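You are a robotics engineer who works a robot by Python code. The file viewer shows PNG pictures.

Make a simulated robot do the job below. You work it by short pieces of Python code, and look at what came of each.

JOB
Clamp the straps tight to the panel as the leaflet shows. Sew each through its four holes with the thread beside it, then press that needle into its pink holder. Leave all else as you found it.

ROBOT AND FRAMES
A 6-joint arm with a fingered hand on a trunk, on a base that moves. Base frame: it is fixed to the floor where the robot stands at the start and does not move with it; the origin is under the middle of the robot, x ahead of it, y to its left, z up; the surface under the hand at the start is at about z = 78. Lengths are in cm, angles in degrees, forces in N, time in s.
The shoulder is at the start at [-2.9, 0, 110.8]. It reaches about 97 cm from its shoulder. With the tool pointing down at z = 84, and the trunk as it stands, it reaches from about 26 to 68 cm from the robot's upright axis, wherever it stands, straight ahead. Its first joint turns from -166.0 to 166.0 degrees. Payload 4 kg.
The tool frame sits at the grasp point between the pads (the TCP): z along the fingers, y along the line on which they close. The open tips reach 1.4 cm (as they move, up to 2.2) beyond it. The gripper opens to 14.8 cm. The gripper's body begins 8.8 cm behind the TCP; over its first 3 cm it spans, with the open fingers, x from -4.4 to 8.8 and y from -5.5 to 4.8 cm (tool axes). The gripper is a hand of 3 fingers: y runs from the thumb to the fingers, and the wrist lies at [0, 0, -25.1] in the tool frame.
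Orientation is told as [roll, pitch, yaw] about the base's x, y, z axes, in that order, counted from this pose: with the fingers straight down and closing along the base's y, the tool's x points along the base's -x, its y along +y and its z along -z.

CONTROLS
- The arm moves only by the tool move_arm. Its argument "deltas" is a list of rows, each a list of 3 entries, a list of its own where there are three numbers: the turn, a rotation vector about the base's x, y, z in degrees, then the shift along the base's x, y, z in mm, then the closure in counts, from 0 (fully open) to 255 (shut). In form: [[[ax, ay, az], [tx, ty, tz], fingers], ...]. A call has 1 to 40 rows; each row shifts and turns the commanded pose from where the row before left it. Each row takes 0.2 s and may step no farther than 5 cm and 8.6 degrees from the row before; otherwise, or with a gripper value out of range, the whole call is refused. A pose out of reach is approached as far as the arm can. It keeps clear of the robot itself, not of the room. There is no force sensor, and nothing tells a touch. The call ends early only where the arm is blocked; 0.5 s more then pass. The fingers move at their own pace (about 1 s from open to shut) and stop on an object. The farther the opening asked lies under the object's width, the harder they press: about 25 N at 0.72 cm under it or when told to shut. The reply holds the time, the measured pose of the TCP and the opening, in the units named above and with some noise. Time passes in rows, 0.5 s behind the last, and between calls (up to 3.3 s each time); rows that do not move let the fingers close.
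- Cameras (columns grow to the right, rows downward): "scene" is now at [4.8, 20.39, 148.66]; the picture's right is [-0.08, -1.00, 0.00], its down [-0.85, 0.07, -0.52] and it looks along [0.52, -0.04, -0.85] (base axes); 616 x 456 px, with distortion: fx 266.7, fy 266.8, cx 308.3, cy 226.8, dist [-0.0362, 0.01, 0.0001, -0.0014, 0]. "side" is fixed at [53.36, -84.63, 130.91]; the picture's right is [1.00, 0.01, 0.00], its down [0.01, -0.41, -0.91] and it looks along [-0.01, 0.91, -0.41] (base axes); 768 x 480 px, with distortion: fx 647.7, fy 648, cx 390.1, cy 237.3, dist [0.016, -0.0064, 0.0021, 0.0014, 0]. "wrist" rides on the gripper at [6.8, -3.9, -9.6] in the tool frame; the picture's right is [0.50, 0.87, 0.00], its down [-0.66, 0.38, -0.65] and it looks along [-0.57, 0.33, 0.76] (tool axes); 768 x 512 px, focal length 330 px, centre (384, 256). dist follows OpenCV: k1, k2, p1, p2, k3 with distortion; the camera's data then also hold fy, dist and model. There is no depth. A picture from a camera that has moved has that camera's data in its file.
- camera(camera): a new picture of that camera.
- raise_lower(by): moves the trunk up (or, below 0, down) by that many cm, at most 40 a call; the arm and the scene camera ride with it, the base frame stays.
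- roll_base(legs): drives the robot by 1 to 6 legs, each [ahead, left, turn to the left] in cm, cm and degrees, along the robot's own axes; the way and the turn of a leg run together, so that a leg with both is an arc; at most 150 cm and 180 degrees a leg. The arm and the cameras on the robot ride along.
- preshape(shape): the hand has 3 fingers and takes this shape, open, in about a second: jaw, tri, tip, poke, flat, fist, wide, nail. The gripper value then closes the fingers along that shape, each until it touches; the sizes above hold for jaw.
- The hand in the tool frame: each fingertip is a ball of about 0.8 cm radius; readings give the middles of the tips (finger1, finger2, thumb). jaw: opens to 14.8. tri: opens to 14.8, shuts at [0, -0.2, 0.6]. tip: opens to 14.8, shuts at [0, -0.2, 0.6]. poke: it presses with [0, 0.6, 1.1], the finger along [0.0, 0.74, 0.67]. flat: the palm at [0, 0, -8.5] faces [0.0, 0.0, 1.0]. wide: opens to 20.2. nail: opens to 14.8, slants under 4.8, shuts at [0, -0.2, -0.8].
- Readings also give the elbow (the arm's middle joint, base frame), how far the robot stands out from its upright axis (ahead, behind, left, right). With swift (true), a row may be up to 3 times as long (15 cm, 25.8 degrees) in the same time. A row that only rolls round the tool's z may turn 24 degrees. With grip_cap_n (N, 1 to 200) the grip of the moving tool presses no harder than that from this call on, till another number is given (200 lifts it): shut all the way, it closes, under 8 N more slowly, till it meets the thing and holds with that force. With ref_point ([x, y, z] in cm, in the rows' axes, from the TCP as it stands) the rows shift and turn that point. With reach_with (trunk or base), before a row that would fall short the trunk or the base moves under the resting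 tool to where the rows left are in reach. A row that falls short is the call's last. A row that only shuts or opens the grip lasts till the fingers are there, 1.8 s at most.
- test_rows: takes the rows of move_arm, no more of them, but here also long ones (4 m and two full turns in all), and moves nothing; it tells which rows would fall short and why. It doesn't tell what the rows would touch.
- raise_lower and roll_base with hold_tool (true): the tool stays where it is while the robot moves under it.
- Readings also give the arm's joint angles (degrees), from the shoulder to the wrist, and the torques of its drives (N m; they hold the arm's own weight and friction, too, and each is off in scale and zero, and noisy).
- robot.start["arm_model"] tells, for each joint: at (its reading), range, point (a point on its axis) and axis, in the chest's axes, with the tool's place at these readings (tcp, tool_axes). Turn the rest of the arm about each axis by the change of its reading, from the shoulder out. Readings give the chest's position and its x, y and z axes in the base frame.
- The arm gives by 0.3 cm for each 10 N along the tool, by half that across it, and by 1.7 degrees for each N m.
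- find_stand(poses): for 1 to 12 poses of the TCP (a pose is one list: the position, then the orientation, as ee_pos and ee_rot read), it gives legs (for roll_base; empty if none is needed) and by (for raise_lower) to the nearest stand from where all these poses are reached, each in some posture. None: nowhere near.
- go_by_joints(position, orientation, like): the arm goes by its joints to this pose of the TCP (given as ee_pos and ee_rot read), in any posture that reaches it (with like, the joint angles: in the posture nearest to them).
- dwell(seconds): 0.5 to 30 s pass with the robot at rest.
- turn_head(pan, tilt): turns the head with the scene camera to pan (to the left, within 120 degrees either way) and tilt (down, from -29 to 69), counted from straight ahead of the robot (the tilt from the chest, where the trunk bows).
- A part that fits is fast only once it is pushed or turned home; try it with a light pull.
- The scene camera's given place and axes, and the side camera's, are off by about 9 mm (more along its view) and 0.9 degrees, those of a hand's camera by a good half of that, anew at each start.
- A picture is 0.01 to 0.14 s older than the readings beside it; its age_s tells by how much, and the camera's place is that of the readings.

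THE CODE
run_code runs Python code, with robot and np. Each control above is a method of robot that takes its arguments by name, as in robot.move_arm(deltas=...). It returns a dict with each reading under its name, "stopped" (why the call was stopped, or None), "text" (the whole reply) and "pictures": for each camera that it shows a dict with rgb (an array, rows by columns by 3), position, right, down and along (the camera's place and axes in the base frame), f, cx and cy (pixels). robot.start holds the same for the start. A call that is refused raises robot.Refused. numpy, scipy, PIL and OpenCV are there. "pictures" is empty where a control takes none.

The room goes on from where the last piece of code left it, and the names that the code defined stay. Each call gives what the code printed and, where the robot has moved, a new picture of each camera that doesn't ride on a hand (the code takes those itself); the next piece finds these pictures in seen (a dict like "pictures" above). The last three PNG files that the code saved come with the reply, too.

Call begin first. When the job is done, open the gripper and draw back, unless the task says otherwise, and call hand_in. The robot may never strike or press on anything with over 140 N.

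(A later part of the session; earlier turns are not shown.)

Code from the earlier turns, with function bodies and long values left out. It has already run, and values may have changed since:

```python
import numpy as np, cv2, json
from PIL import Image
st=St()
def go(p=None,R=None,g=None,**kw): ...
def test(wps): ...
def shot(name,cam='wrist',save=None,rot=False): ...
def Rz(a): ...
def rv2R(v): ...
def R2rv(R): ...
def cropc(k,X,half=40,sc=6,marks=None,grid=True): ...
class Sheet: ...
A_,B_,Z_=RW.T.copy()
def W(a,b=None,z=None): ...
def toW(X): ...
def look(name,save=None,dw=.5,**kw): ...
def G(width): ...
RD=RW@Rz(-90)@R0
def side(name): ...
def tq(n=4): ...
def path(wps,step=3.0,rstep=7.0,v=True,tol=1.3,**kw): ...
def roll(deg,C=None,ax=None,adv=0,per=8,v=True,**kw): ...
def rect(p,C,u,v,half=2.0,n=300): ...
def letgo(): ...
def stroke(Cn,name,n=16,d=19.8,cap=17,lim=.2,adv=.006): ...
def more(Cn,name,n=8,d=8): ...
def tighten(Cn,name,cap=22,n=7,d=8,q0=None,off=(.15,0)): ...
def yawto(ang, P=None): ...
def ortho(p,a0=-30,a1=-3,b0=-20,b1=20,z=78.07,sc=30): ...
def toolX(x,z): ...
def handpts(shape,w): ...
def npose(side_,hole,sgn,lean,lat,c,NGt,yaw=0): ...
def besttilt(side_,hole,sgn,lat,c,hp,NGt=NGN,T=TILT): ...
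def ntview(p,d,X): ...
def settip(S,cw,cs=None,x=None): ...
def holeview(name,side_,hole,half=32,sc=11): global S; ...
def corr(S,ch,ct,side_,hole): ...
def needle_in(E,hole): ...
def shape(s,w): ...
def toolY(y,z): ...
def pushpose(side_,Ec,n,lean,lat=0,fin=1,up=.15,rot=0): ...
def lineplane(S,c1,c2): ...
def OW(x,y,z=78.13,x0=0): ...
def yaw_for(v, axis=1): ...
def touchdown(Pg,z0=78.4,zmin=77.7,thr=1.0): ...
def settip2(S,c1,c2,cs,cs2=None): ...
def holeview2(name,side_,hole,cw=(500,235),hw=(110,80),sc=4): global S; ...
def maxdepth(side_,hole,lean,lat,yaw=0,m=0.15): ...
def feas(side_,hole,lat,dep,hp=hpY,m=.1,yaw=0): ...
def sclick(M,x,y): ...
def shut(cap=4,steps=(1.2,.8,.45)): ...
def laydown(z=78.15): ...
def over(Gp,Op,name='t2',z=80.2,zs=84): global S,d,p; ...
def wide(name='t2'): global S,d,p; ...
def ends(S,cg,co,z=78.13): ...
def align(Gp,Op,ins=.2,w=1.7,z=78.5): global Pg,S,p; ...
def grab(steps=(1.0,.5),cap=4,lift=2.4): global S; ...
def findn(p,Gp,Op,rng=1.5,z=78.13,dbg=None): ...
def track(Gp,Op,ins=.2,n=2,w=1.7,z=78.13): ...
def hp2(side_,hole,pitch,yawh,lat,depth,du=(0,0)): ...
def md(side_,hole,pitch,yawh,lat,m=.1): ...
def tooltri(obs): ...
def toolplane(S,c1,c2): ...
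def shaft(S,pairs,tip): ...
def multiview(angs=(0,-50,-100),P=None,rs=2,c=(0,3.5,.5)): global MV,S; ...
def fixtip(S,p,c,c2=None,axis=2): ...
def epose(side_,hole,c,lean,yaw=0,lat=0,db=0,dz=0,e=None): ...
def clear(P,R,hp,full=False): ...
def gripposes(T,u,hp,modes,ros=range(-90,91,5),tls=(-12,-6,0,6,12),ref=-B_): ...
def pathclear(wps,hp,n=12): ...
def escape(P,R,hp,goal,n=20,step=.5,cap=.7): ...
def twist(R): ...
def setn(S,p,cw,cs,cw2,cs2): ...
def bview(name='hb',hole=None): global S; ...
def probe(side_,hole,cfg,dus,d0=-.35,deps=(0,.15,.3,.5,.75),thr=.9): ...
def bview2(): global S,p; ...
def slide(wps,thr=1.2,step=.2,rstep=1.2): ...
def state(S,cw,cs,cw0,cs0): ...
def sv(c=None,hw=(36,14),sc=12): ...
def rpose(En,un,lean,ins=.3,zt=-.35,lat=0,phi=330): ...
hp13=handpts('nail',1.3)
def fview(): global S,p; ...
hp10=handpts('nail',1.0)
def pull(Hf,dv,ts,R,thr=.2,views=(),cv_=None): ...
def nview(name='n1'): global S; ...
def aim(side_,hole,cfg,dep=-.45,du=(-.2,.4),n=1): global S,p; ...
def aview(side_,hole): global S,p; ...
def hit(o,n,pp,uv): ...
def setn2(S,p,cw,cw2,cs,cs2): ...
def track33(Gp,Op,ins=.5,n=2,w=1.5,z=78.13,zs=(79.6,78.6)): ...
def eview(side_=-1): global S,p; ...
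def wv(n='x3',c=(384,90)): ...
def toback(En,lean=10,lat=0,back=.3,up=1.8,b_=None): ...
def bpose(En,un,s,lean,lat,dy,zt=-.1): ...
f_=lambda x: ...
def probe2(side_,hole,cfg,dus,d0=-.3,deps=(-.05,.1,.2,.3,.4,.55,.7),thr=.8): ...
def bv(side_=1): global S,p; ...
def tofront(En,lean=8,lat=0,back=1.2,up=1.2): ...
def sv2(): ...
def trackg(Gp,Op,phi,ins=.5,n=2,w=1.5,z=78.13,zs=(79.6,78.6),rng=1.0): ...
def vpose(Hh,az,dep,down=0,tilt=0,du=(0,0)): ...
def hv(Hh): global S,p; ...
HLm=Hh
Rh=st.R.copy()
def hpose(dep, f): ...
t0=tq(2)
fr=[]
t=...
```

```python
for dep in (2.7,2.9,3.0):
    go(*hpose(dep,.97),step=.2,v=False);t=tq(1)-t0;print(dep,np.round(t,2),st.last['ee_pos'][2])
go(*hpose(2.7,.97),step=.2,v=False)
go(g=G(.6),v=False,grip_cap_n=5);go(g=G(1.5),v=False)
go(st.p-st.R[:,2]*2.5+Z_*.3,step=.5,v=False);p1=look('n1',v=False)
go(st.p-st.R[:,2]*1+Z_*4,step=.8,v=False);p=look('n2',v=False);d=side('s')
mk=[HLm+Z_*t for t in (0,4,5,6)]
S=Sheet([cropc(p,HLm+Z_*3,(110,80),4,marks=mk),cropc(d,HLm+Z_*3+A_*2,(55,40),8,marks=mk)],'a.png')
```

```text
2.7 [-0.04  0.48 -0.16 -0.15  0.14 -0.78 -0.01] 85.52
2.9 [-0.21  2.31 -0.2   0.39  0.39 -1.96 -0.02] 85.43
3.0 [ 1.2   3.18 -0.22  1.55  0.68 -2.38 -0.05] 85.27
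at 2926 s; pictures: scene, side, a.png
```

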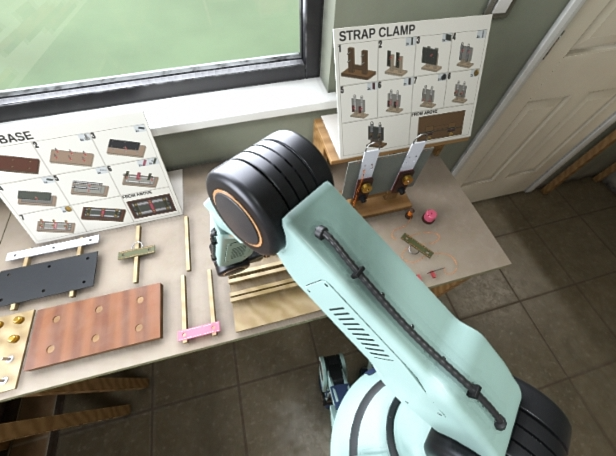

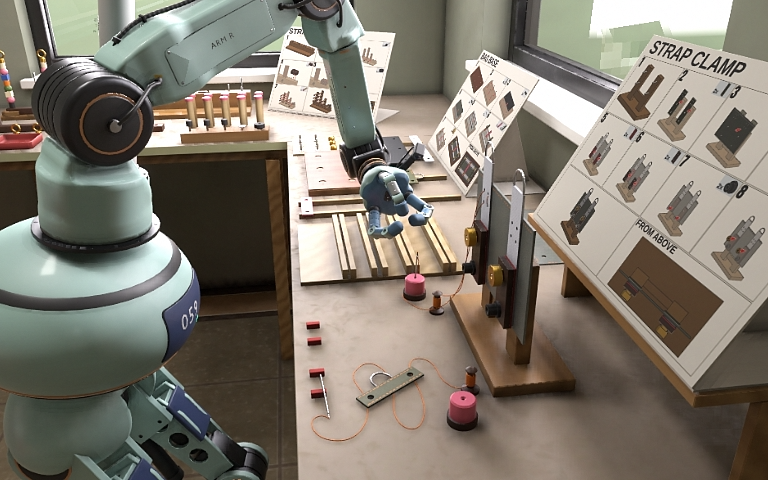

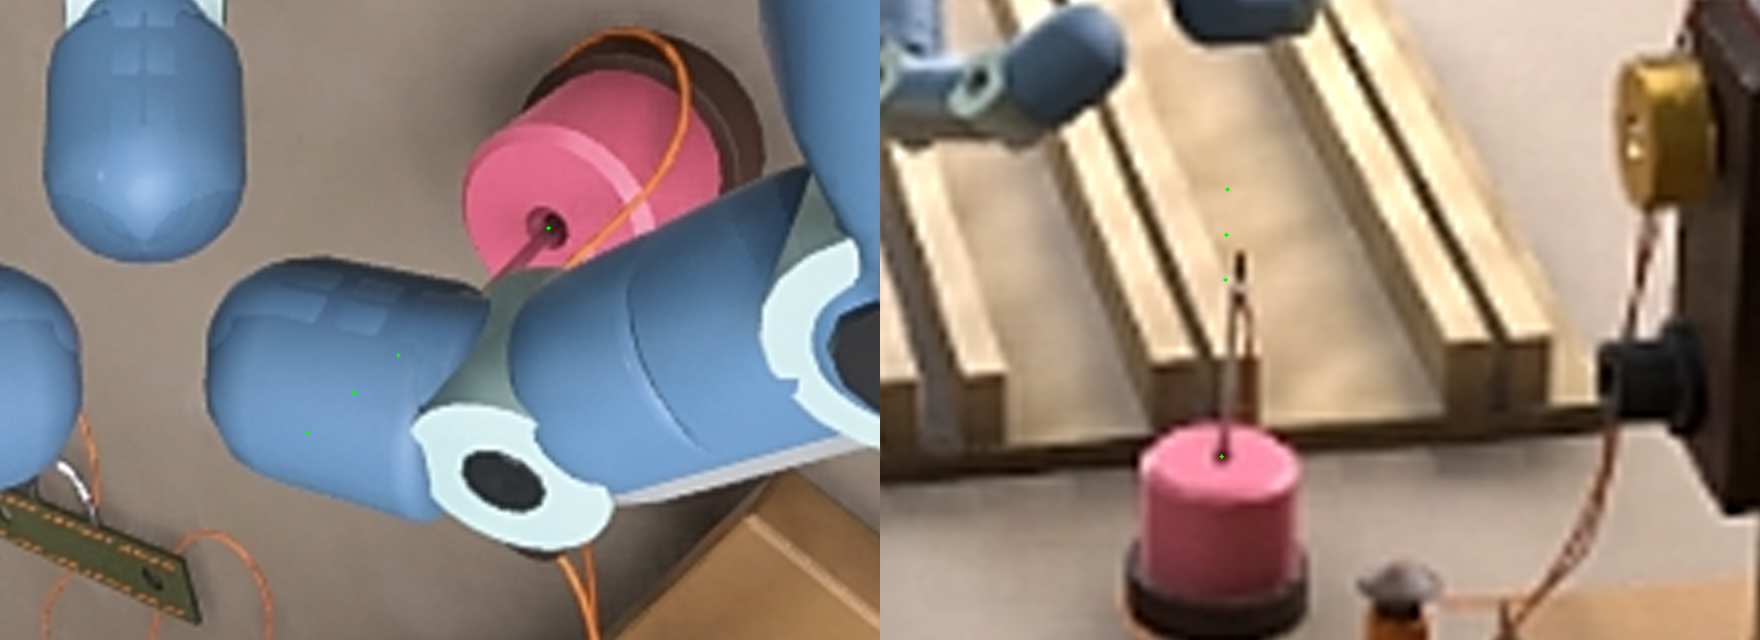

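```python
print([clear(*hpose(dep,.97),hp10,True)[0] for dep in (2.5,3,3.5)])
Pq,_=hpose(2.55,.97);Pq=Pq+A_*.15
path([(Pq-Rh[:,2]*2.5+Z_*.3,Rh),(Pq,Rh)],step=.6,v=False)
shut(8,(.6,));go(g=255,v=False,grip_cap_n=22);t1=tq(2);print(np.round(t1-t0,2),st.last['fingertips'],st.last['ee_pos'][2])
for dz_ in (.15,.3,.45,.6,.75,.9):
    go(Pq-Z_*dz_,Rh,step=.2,v=False);t=tq(1)-t0;print(dz_,np.round(t,2),st.last['ee_pos'][2],st.last['fingertips'])
    if np.hypot(t[4],t[5])>3.8: break
hv(HLm)
```

```text
[np.float64(1.17), np.float64(0.77), np.float64(0.38)]
0.07 [[1.0, 0.44, -0.86], [-0.41, 0.2, -0.68], [0.04, -1.07, -0.8]]
[ 0.03  0.23 -0.17  0.44  0.16 -0.29 -0.02] [[0.77, 0.55, -0.71], [-0.57, 0.33, -0.77], [0.0, -0.92, -0.82]] 85.45
0.15 [-0.03  1.73  0.01  0.87  0.38 -1.79 -0.04] 85.43 [[0.77, 0.55, -0.71], [-0.32, 0.23, -0.79], [0.0, -0.92, -0.82]]
0.3 [-0.33  3.04 -0.01  0.47  0.56 -2.65 -0.06] 85.35 [[0.68, 0.56, -0.87], [-0.32, 0.23, -0.79], [0.0, -0.92, -0.82]]
0.45 [-0.32  4.22  0.16  1.07  0.68 -3.26 -0.1 ] 85.46 [[0.68, 0.56, -0.87], [-0.31, 0.38, -0.83], [0.0, -0.92, -0.82]]
0.6 [-0.32  3.95  0.11  1.11  0.64 -3.15 -0.1 ] 85.15 [[0.71, 0.65, -0.91], [-0.31, 0.38, -0.83], [0.0, -0.92, -0.82]]
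0.75 [-0.44  3.44  0.02  0.85  0.4  -2.92 -0.08] 84.98 [[0.71, 0.65, -0.91], [-0.31, 0.38, -0.83], [0.0, -0.92, -0.82]]
0.9 [-0.56  3.87 -0.27  0.68  0.5  -3.21 -0.12] 84.9 [[0.71, 0.65, -0.91], [-0.31, 0.38, -0.83], [0.0, -0.92, -0.82]]
tip [-9.02 17.38 78.46] 0 [[0.71, 0.65, -0.91], [-0.31, 0.38, -0.83], [0.0, -0.92, -0.82]]
at 2942 s; pictures: scene, side, a.png
```

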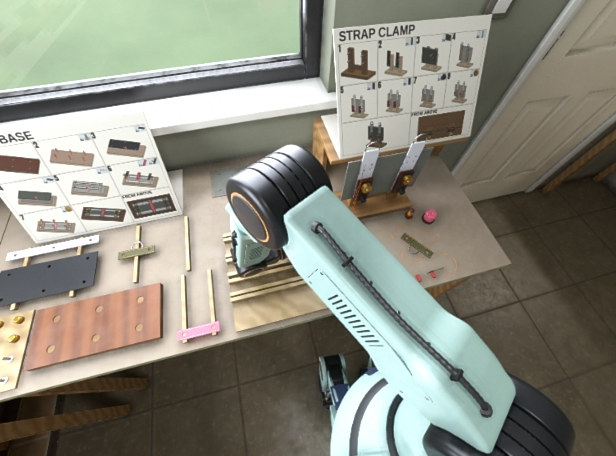

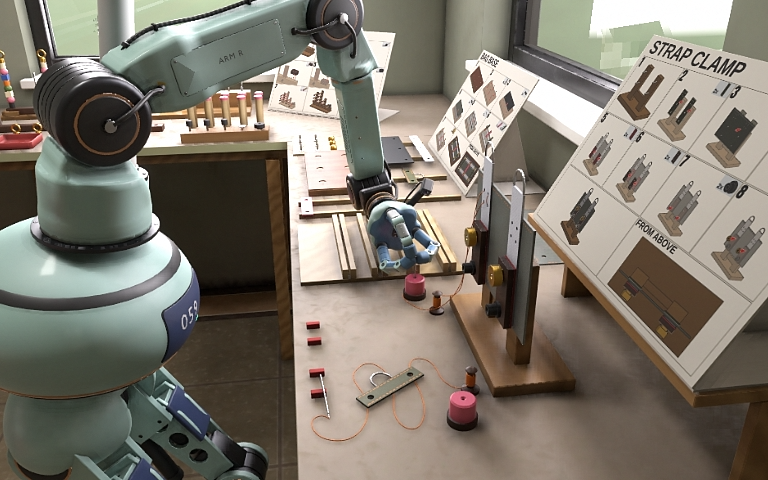

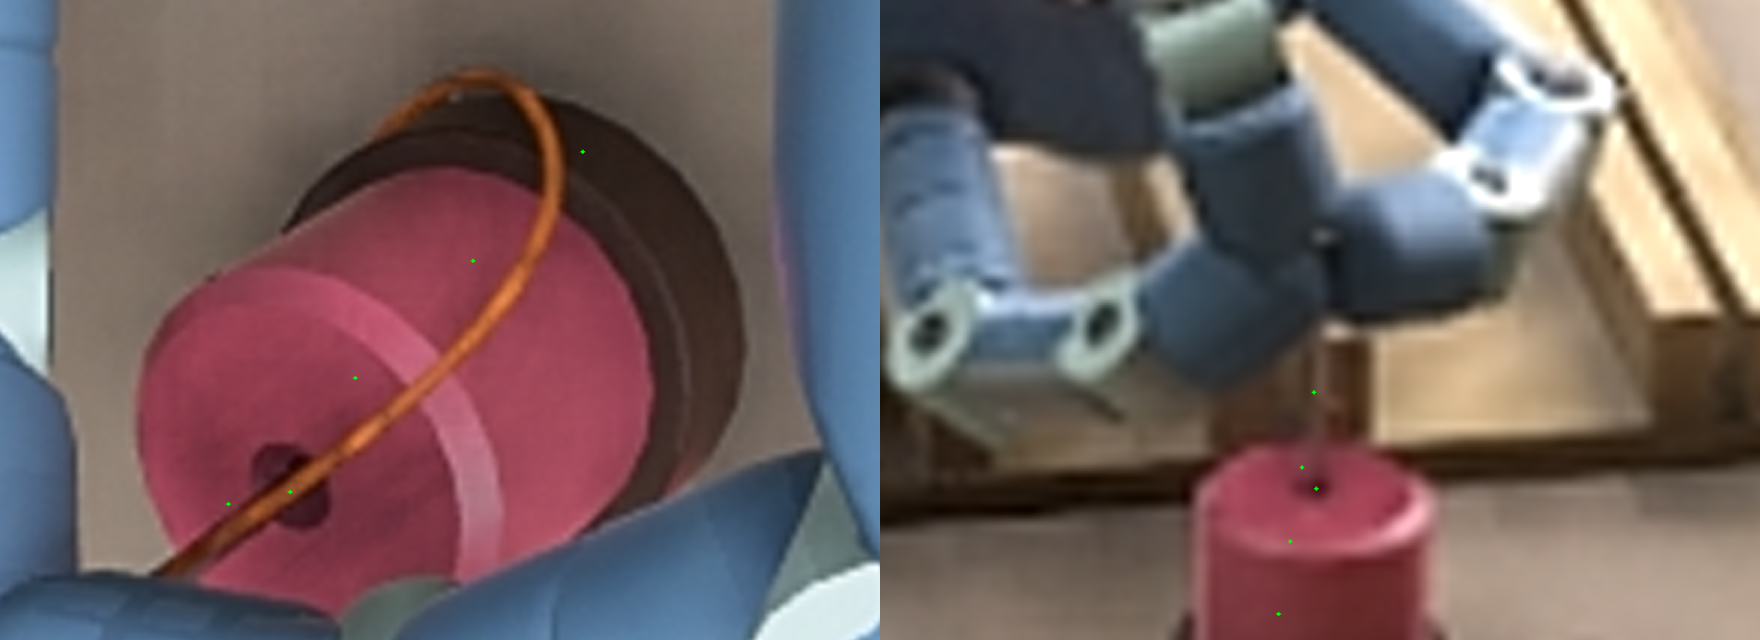

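```python
go(Pq-Z_*.55,Rh,step=.2,v=False)
go(g=G(.6),v=False,grip_cap_n=5);go(g=G(1.5),v=False)
go(st.p-st.R[:,2]*2.5+Z_*.3,step=.5,v=False)
go(st.p-st.R[:,2]*1+Z_*4,step=.8,v=False);d=side('s')
mk=[HLm+Z_*t for t in (0,3,4,5,6)]
S=Sheet([cropc(d,HLm+Z_*3,(27.5,25),16,marks=mk)],'a.png')
```

```text
at 2949 s; pictures: scene, side, a.png
```

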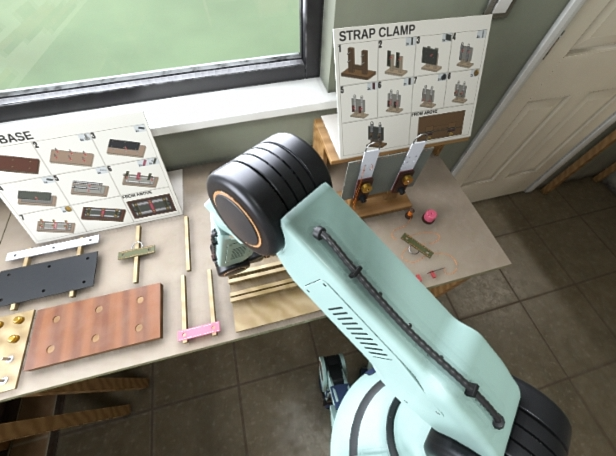

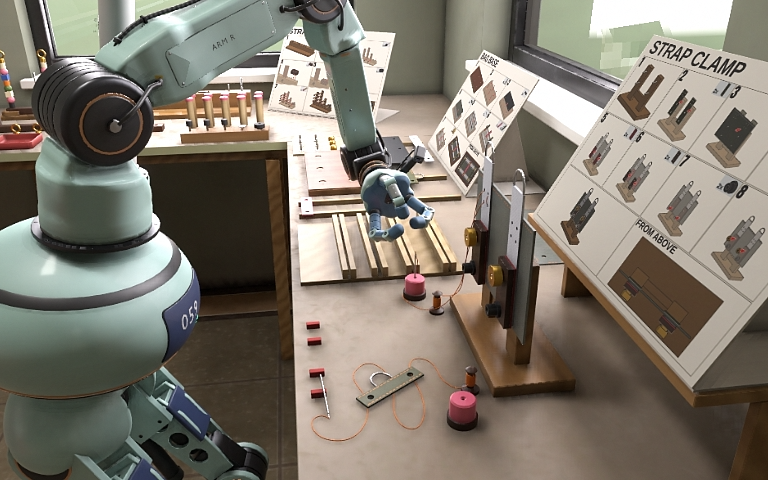

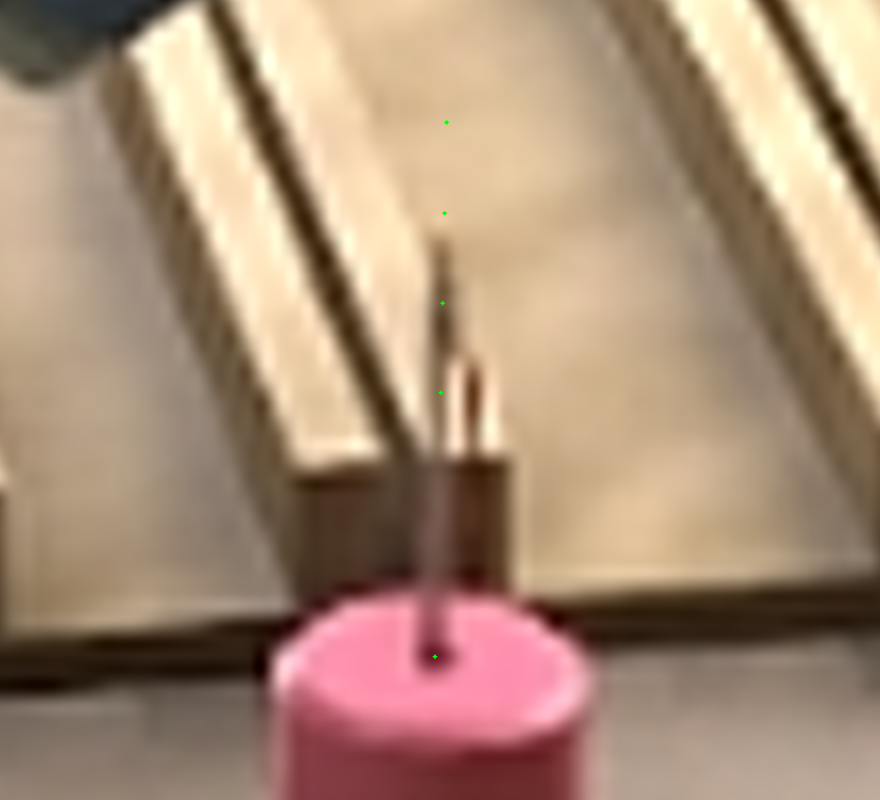

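```python
Rd=Rz(120)@RD;Rm=rv2R(R2rv(Rd@st.R.T)*.5)@st.R
wp=[(st.p+Z_*6,st.R),(W(-14,16,102),Rm),(W(-16,6,102),Rd)];print(pathclear(wp,hp13),test(wp))
path(wp,step=2,rstep=5,v=False)
path([(W(-19,0,100),Rz(60)@RD),(W(-21,-4,97),Rz(0)@RD),(W(-23,-6,96),Rz(-60)@RD),(W(-23,-8,96),rv2R(B_*np.radians(-12))@Rz(-120)@RD)],step=2,rstep=7,v=False)
p=look('o1');print(st.last['joint angles'])
im=ortho(p,a0=-30,a1=-3,b0=-24,b1=4,sc=40);Image.fromarray(im).save('a.png')
```

```text
[np.float64(4.81), np.float64(9.04), np.float64(8.37)] every row is in reach
fingertips at the last pose, as now bent (base frame): [[49.2, -1.8, 102.8], [51.4, 0.0, 102.8], [51.8, -2.7, 102.8]]
loc n 0 corr [0. 0. 0. 0. 0. 0.] tool W [-23.08  -8.21  96.13] vs cmd [-0.08 -0.21  0.13] [-0.12  0.14 -0.5 ]
[33.2, 2.8, 0.0, 135.6, 27.0, 28.1, 55.1]
at 2962 s; pictures: scene, side, a.png
```

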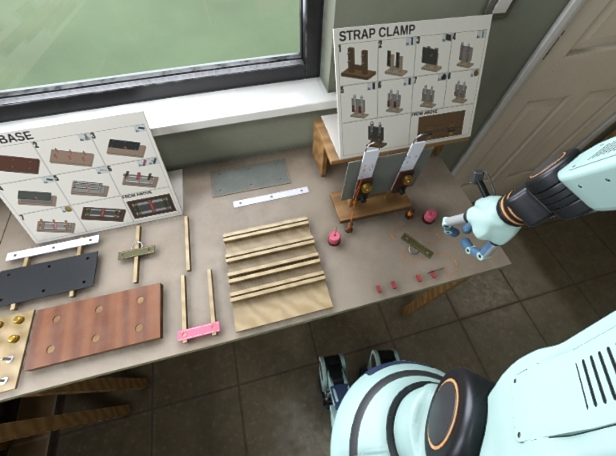

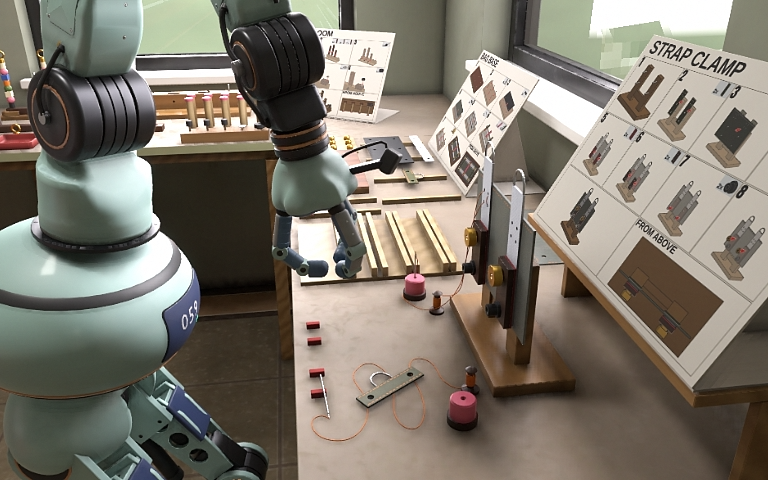

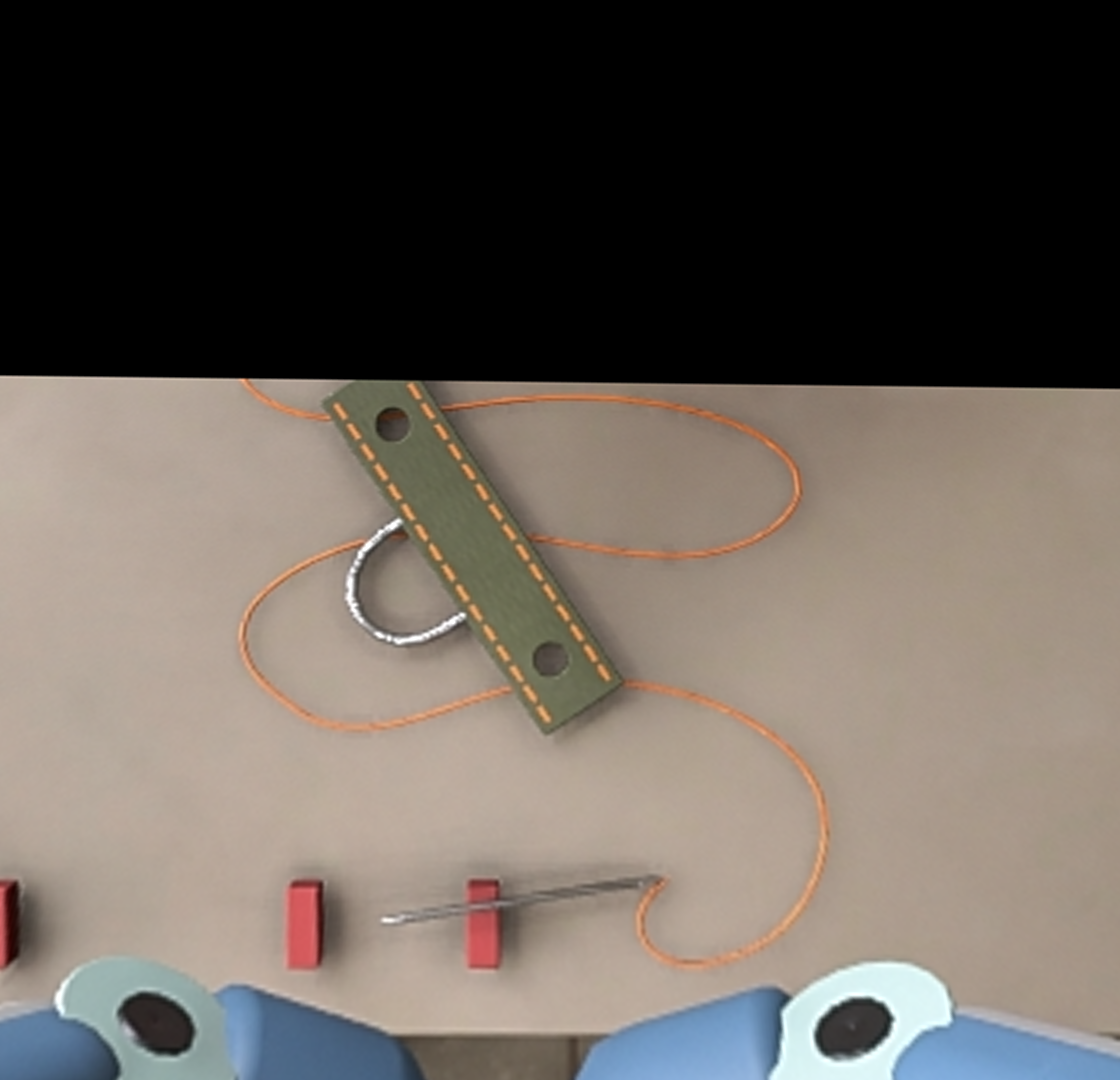

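```python
TC=W(-16.48,-7.9,78.3);TY=123.8;tn=A_*np.cos(np.radians(TY))+B_*np.sin(np.radians(TY))
path([(W(-19,-7,92),Rz(-40)@RD,G(3.6)),(W(-18,-7,89),Rz(40)@RD),(np.r_[(TC+tn*.75)[:2],83],Rz(TY)@RD)],step=2,rstep=7,v=False)
go(np.r_[(TC+tn*.75)[:2],80],v=False)
p=look('o2');print(st.last['fingertips'],st.last['joint angles'])
mk=[W(-13.56,-5.94,78.4),W(-19.4,-9.85,78.4)]+[(p['TP']+p['TR']@f)*[1,1,0]+[0,0,78.1] for f in st.last['fingertips']]
S=Sheet([cropc(p,(384,220),(240,160),3,marks=mk)],'a.png')
```

```text
loc n 0 corr [0. 0. 0. 0. 0. 0.] tool W [-17.05  -7.37  80.05] vs cmd [-0.15 -0.09  0.05] [ 0.55  0.11 -0.41]
[[2.21, 1.31, -0.78], [-2.16, 1.3, -0.84], [-0.01, -2.63, -0.82]] [20.7, 32.6, 0.0, 121.2, 10.7, 19.1, -163.6]
at 2971 s; pictures: scene, side, a.png
```

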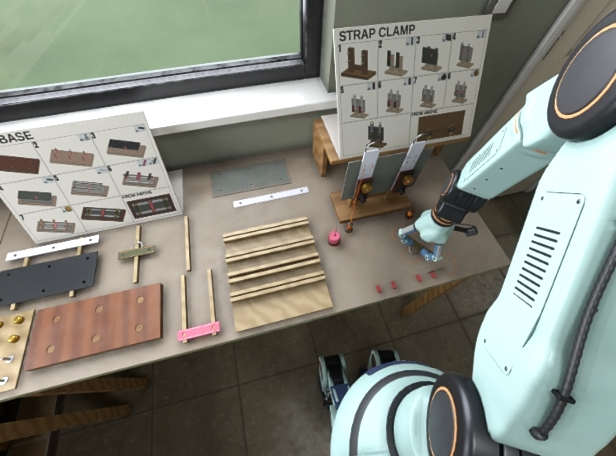

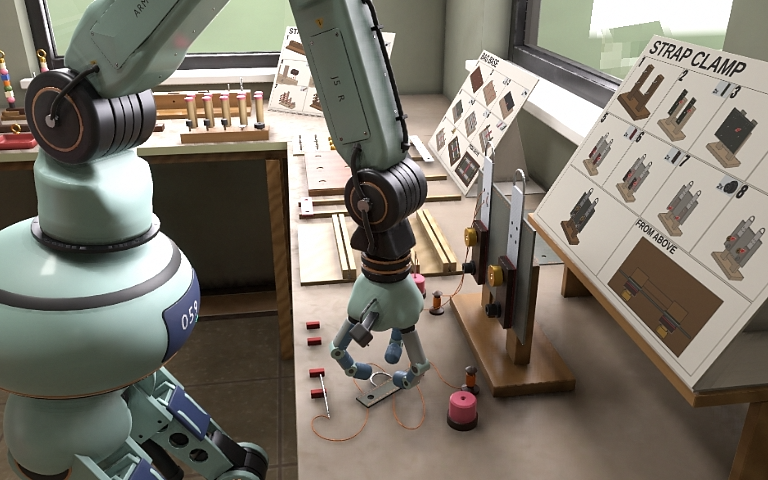

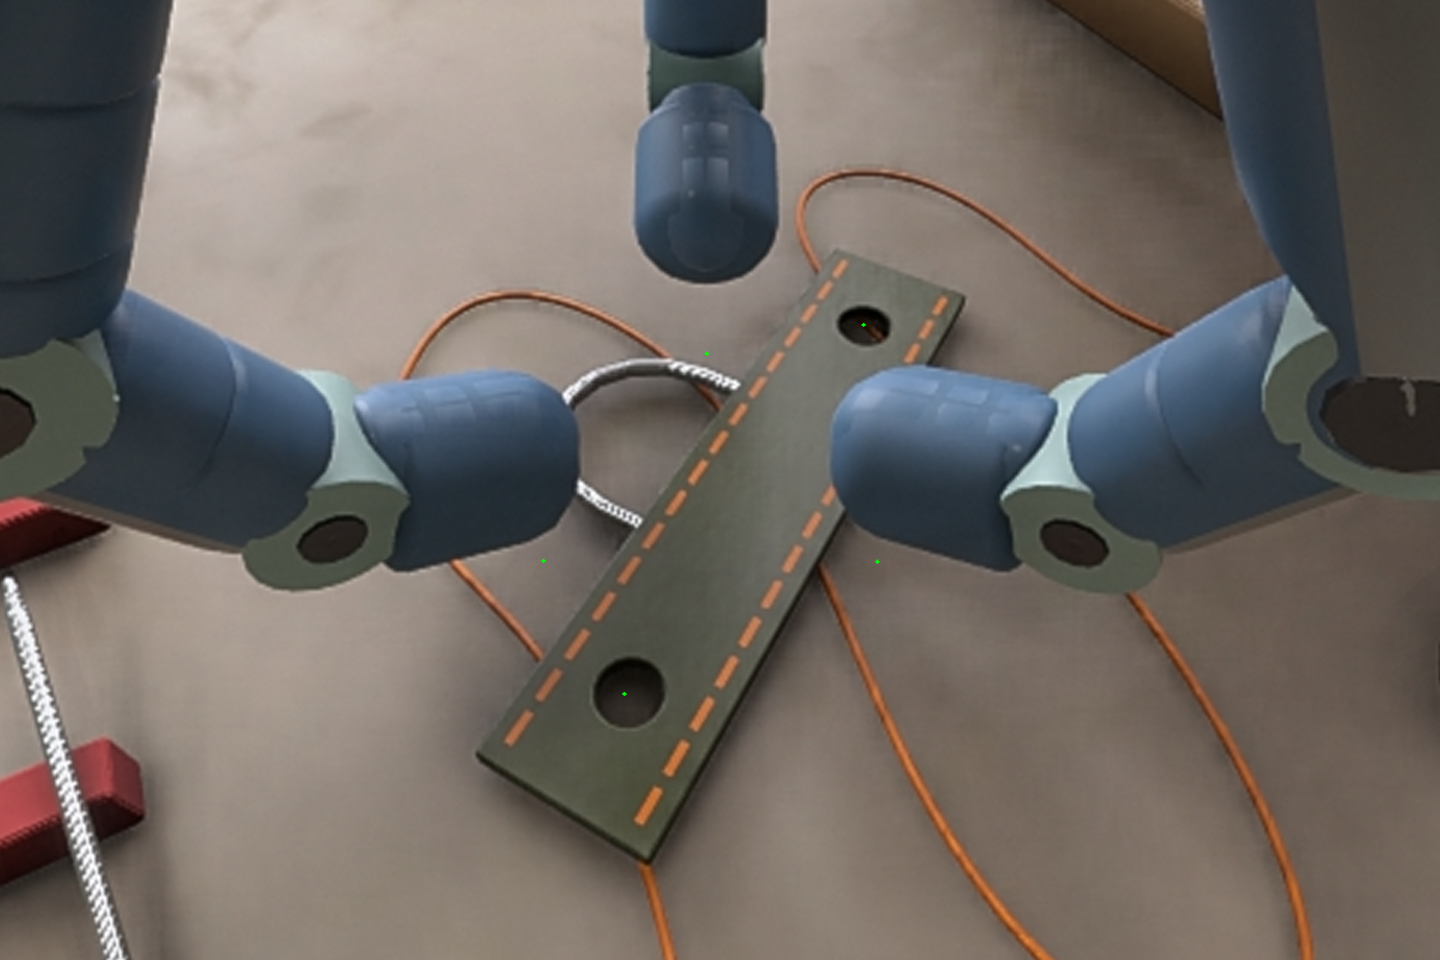

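```python
off=p['TP']-p['cp'];Pt=np.r_[(TC+tn*.7-off)[:2],79.]
go(Pt,None,G(4.7),v=False);print(st.last['fingertips'])
touchdown(Pt,z0=78.45,zmin=77.6);go(st.p+Z_*.05,v=False);shut(5,());Ptab=st.p.copy();Rtab=st.R.copy();print(toW(Ptab),st.last['ee_pos'])
p1=look('o2',v=False)
go(st.p+Z_*2.4,step=.8,v=False);p=look('o3',v=False);d=side('s');print(st.last['fingertips'])
S=Sheet([cropc(p1,(384,220),(220,160),2),cropc(p,(384,220),(220,160),2),cropc(d,st.p,(73.34,53.34),6)],'a.png',2)
```

```text
[[2.71, 1.62, -0.78], [-2.69, 1.64, -0.83], [0.0, -3.21, -0.77]]
down at 77.7 77.92 [-0.18  1.84  0.06  2.51  0.01  0.2   0.02] [[2.71, 1.62, -0.78], [-2.69, 1.64, -0.83], [0.04, -3.11, -0.85]]
3.61 [[2.21, 1.21, -0.85], [-2.23, 1.16, -0.8], [-0.05, -2.42, -0.85]]
[-16.72  -7.23  77.75] [51.96, -14.84, 77.89]
[[1.95, 1.11, -0.88], [-2.01, 1.01, -0.79], [0.0, -2.38, -0.89]]
at 2983 s; pictures: scene, side, a.png
```

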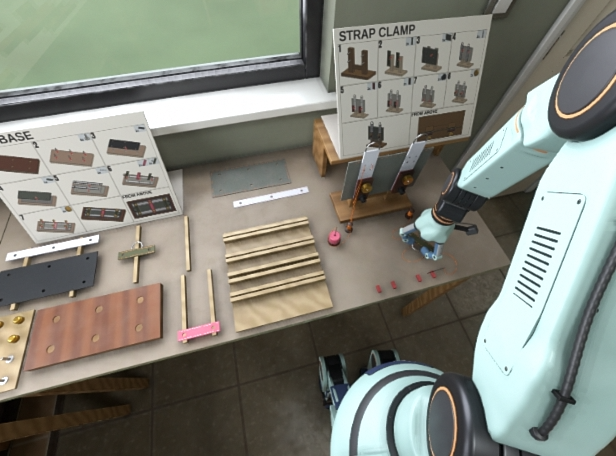

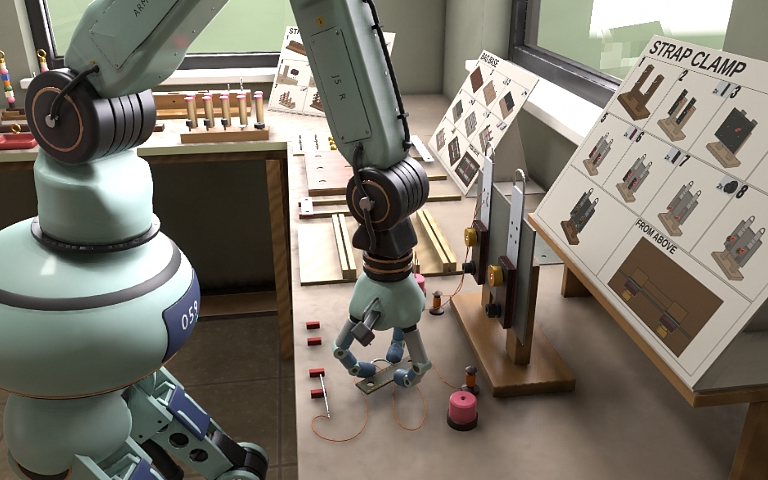

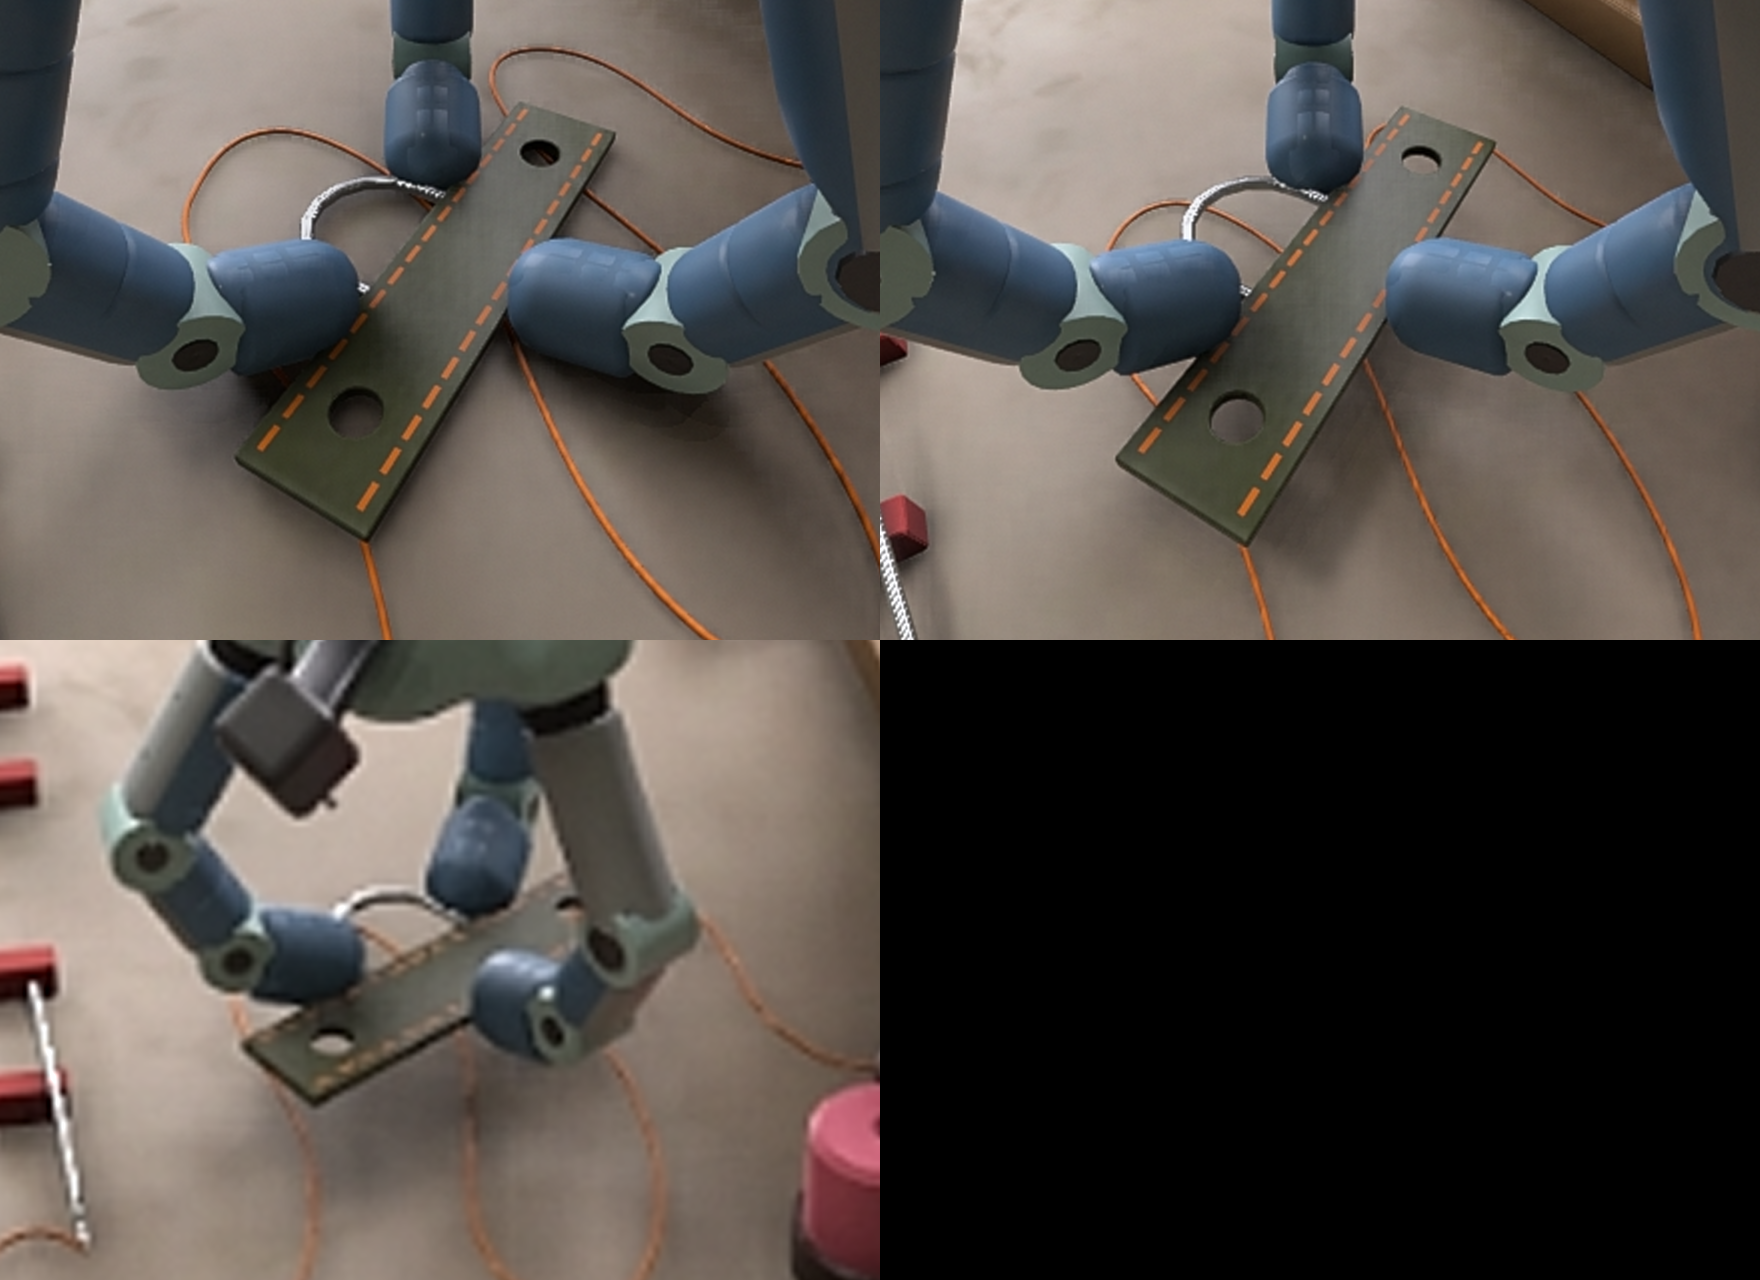

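```python
Ppark=W(-19,12.5,toW(Ptab)[2])
path([(st.p+Z_*2.5,Rtab),(Ppark+Z_*5,Rtab),(Ppark+Z_*1.2,Rtab)],step=1.5,v=False)
touchdown(Ppark,z0=78.4,zmin=77.5,thr=.8);go(st.p+Z_*.1,v=False);Ppark=st.p.copy()
go(g=G(4.7),v=False);go(st.p+Z_*5,step=1,v=False)
p=look('o4',v=False);S=Sheet([cropc(p,(384,200),(300,200),2)],'a.png')
```

```text
down at 77.75 77.84 [ 0.19  0.97  0.23  0.65 -0.01  0.02 -0.06] [[2.04, 1.2, -0.83], [-2.0, 1.22, -0.79], [0.0, -2.38, -0.89]]
at 2999 s; pictures: scene, side, a.png
```

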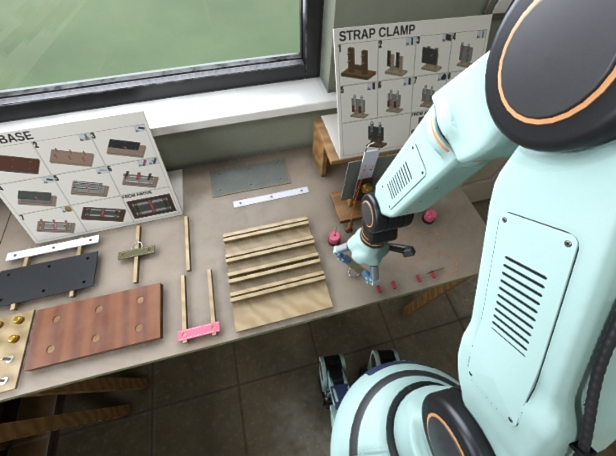

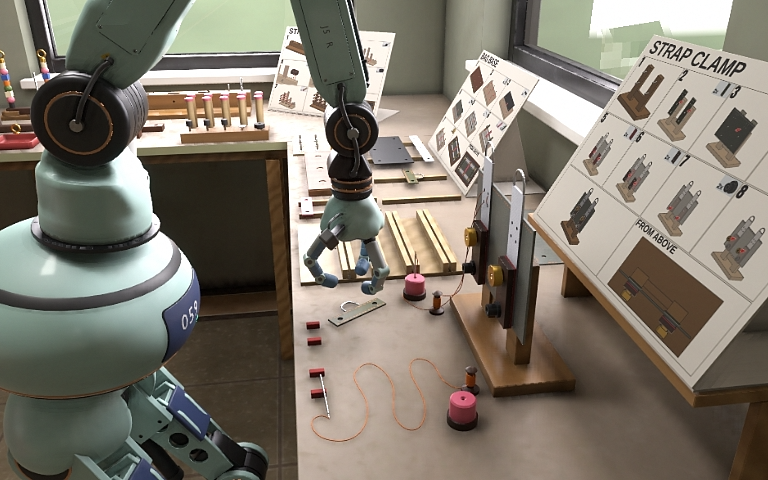

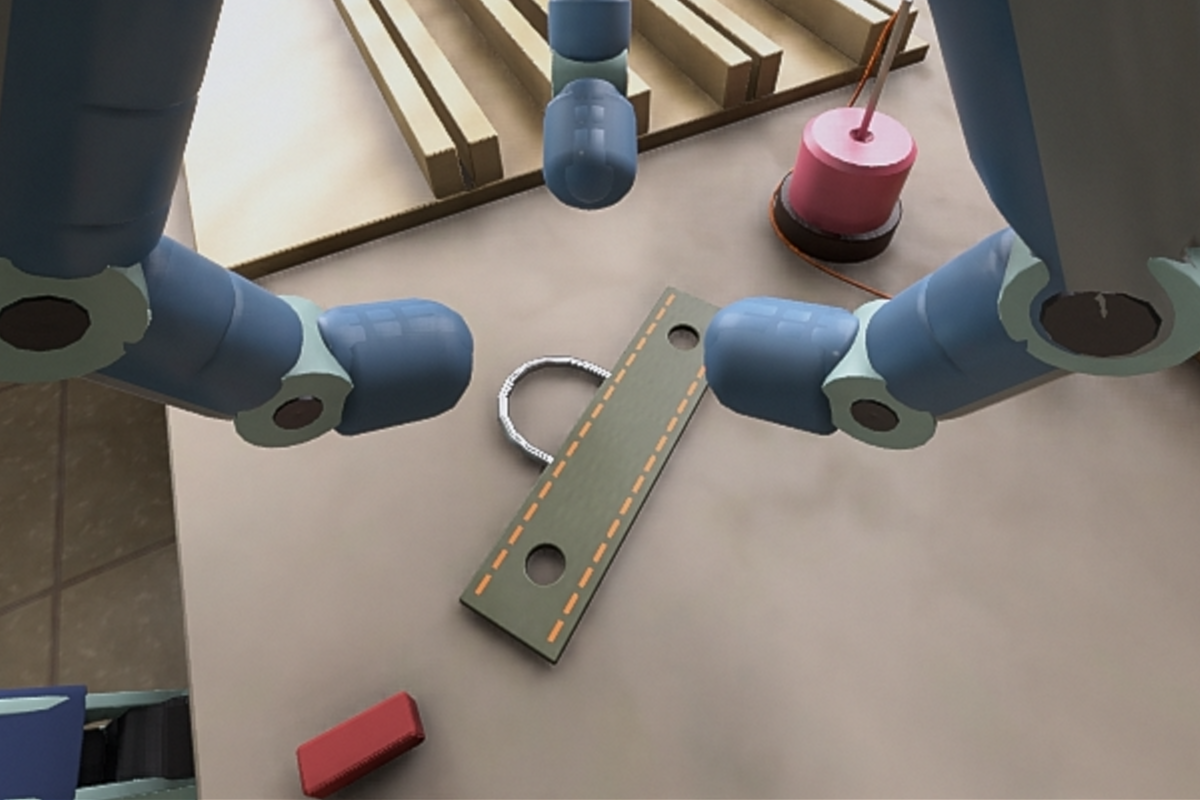

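```python
path([(W(-17,5,92),Rz(100)@RD,G(1.5)),(W(-12,-12,100),Rz(20)@RD),(W(-6,-22,102),Rz(-100)@RD)],step=2.5,rstep=7,v=False)
p=look('o5',v=False);print(st.last['joint angles'])
S=Sheet([cropc(p,(384,230),(384,230),2,marks=[W(a_,b_,78) for a_ in range(-25,11,5) for b_ in range(-45,-9,5)])],'a.png')
for P_ in (W(-1,-22,78.2),W(-1,-30,78.2),W(0,-36,100),W(-8,-42,100),W(-15,-48,100),W(-25,-52,100),W(-35,-50,100)):
    print(toW(P_),test([(P_,st.R)])[:120].replace('\n',' '))
```

```text
[28.8, 30.3, 0.0, 76.5, 3.9, 65.8, 60.7]
[ -1.  -22.   78.2] every row is in reach fingertips at the last pose, as now bent (base frame): [[71.5, -27.5, 79.2], [68.9, -27.5, 79.3], 
[ -1.  -30.   78.2] every row is in reach fingertips at the last pose, as now bent (base frame): [[72.8, -35.4, 79.2], [70.2, -35.4, 79.3], 
[  0. -36. 100.] would fall short: row 1 (row 1: the arm is stretched; short by 1.9 cm and 0.0 degrees; the last pose is in reach with th
[ -8. -42. 100.] would fall short: row 1 (row 1: the arm is stretched; short by 1.0 cm and 0.0 degrees; the last pose is in reach with th
[-15. -48. 100.] would fall short: row 1 (row 1: the arm is stretched; short by 2.4 cm and 0.0 degrees; the last pose is in reach with th
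[-25. -52. 100.] would fall short: row 1 (row 1: the arm is stretched; short by 0.6 cm and 0.0 degrees; the last pose is in reach with th
[-35. -50. 100.] every row is in reach fingertips at the last pose, as now bent (base frame): [[42.6, -60.7, 101.0], [40.0, -60.8, 101.1]
at 3007 s; pictures: scene, side, a.png
```

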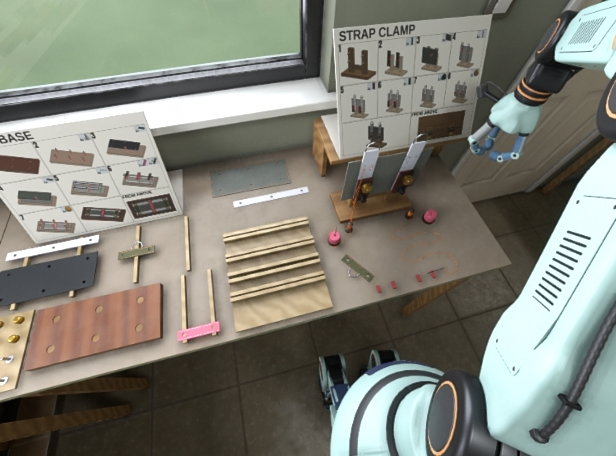

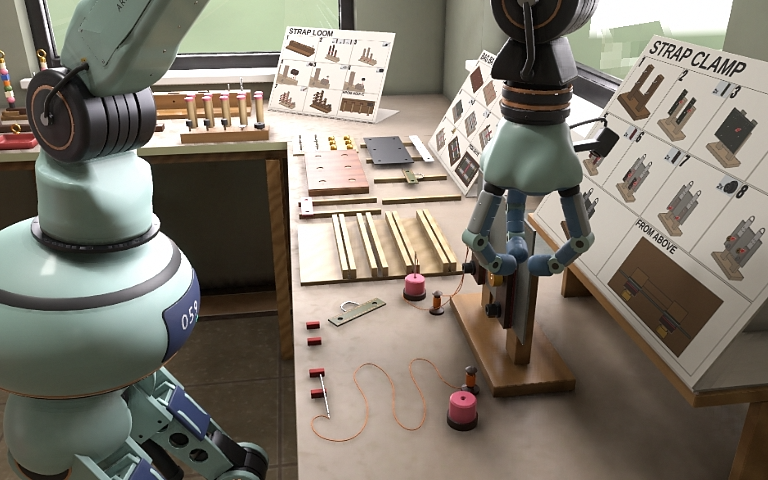

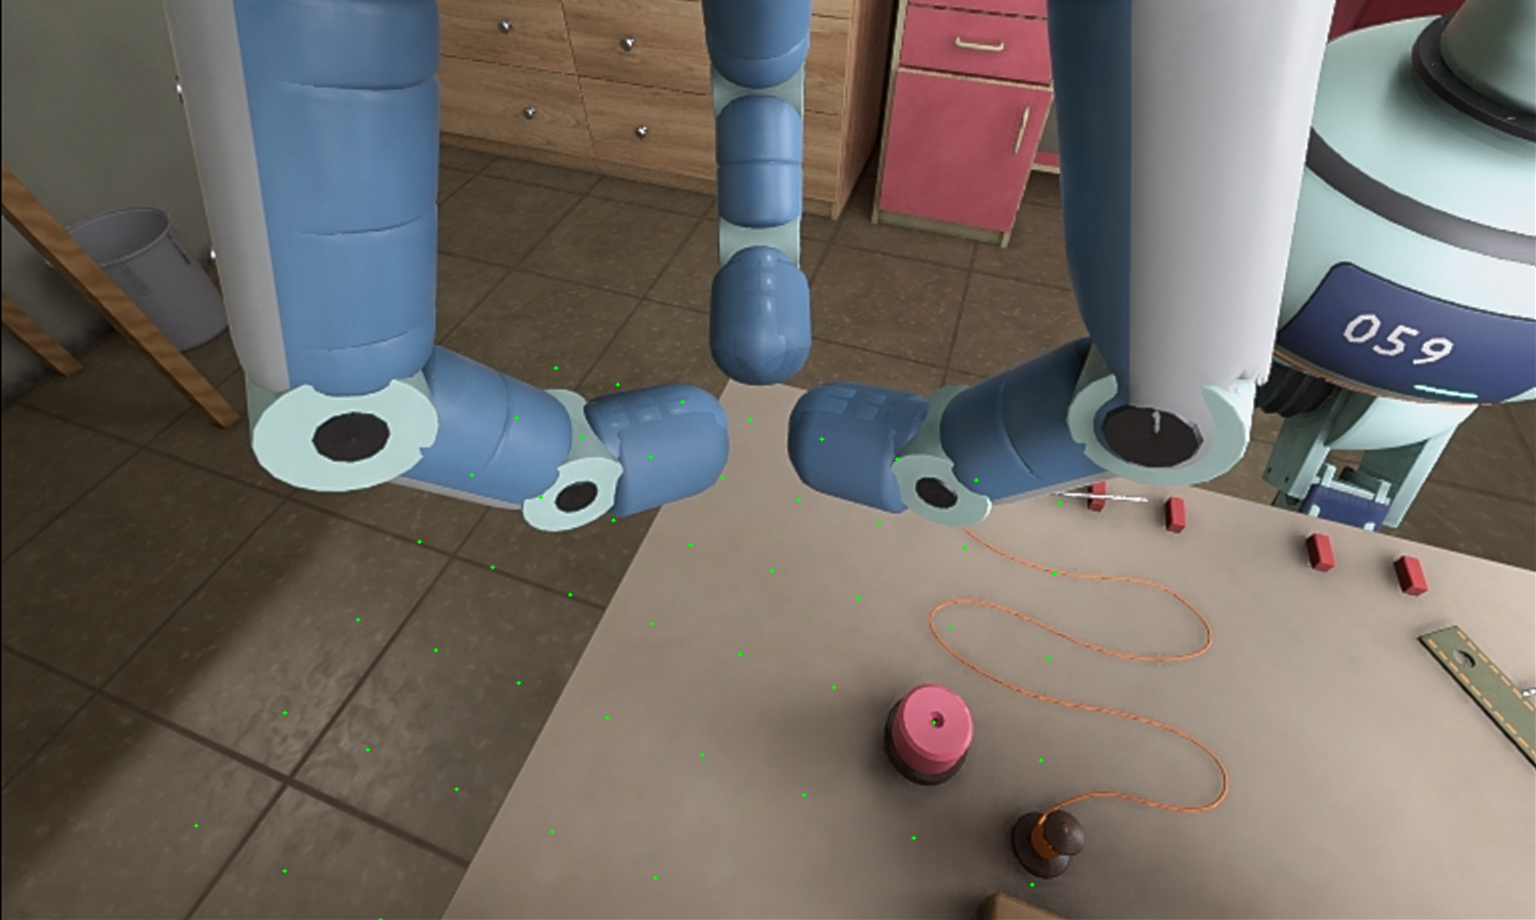

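```python
from PIL import Image
ps=shot('sc0','scene');pd=side('sd0')
Image.fromarray(ps['rgb']).resize((1232,912),Image.BICUBIC).save('b.png')
Image.fromarray(pd['rgb']).resize((1536,960),Image.BICUBIC).save('c.png')
print(st.last['text'])
```

```text
t: 3006.8
ee_pos: [65.25, -27.51, 102.16]
ee_rot: [0.4, -0.3, 178.9]
grip_width: 1.52
shape: nail
fingertips: [[1.35, 0.72, -0.89], [-1.27, 0.83, -0.92], [0.02, -1.52, -0.77]]
joint angles: [28.8, 30.3, 0.0, 76.5, 3.9, 65.8, 60.7]
joint torques: [1.22, -16.98, 0.61, -9.7, -0.22, -0.06, -0.17]
elbow: [36.98, -10.58, 138.33]
trunk travel left (down, up): [-25.9, 5.8]
robot x, y, heading: [16.06, -0.3, -0.0]
stands out: [58.9, 28.8, 34.0, 32.6]
chest position: [10.18, 0.0, 111.13]
chest axes: [[0.9891, -0.003, -0.1474], [0.0031, 1.0, 0.0], [0.1474, -0.0005, 0.9891]]
head pan, tilt: [-4.6, 58.6]
at 3007 s; pictures: b.png, c.png
```

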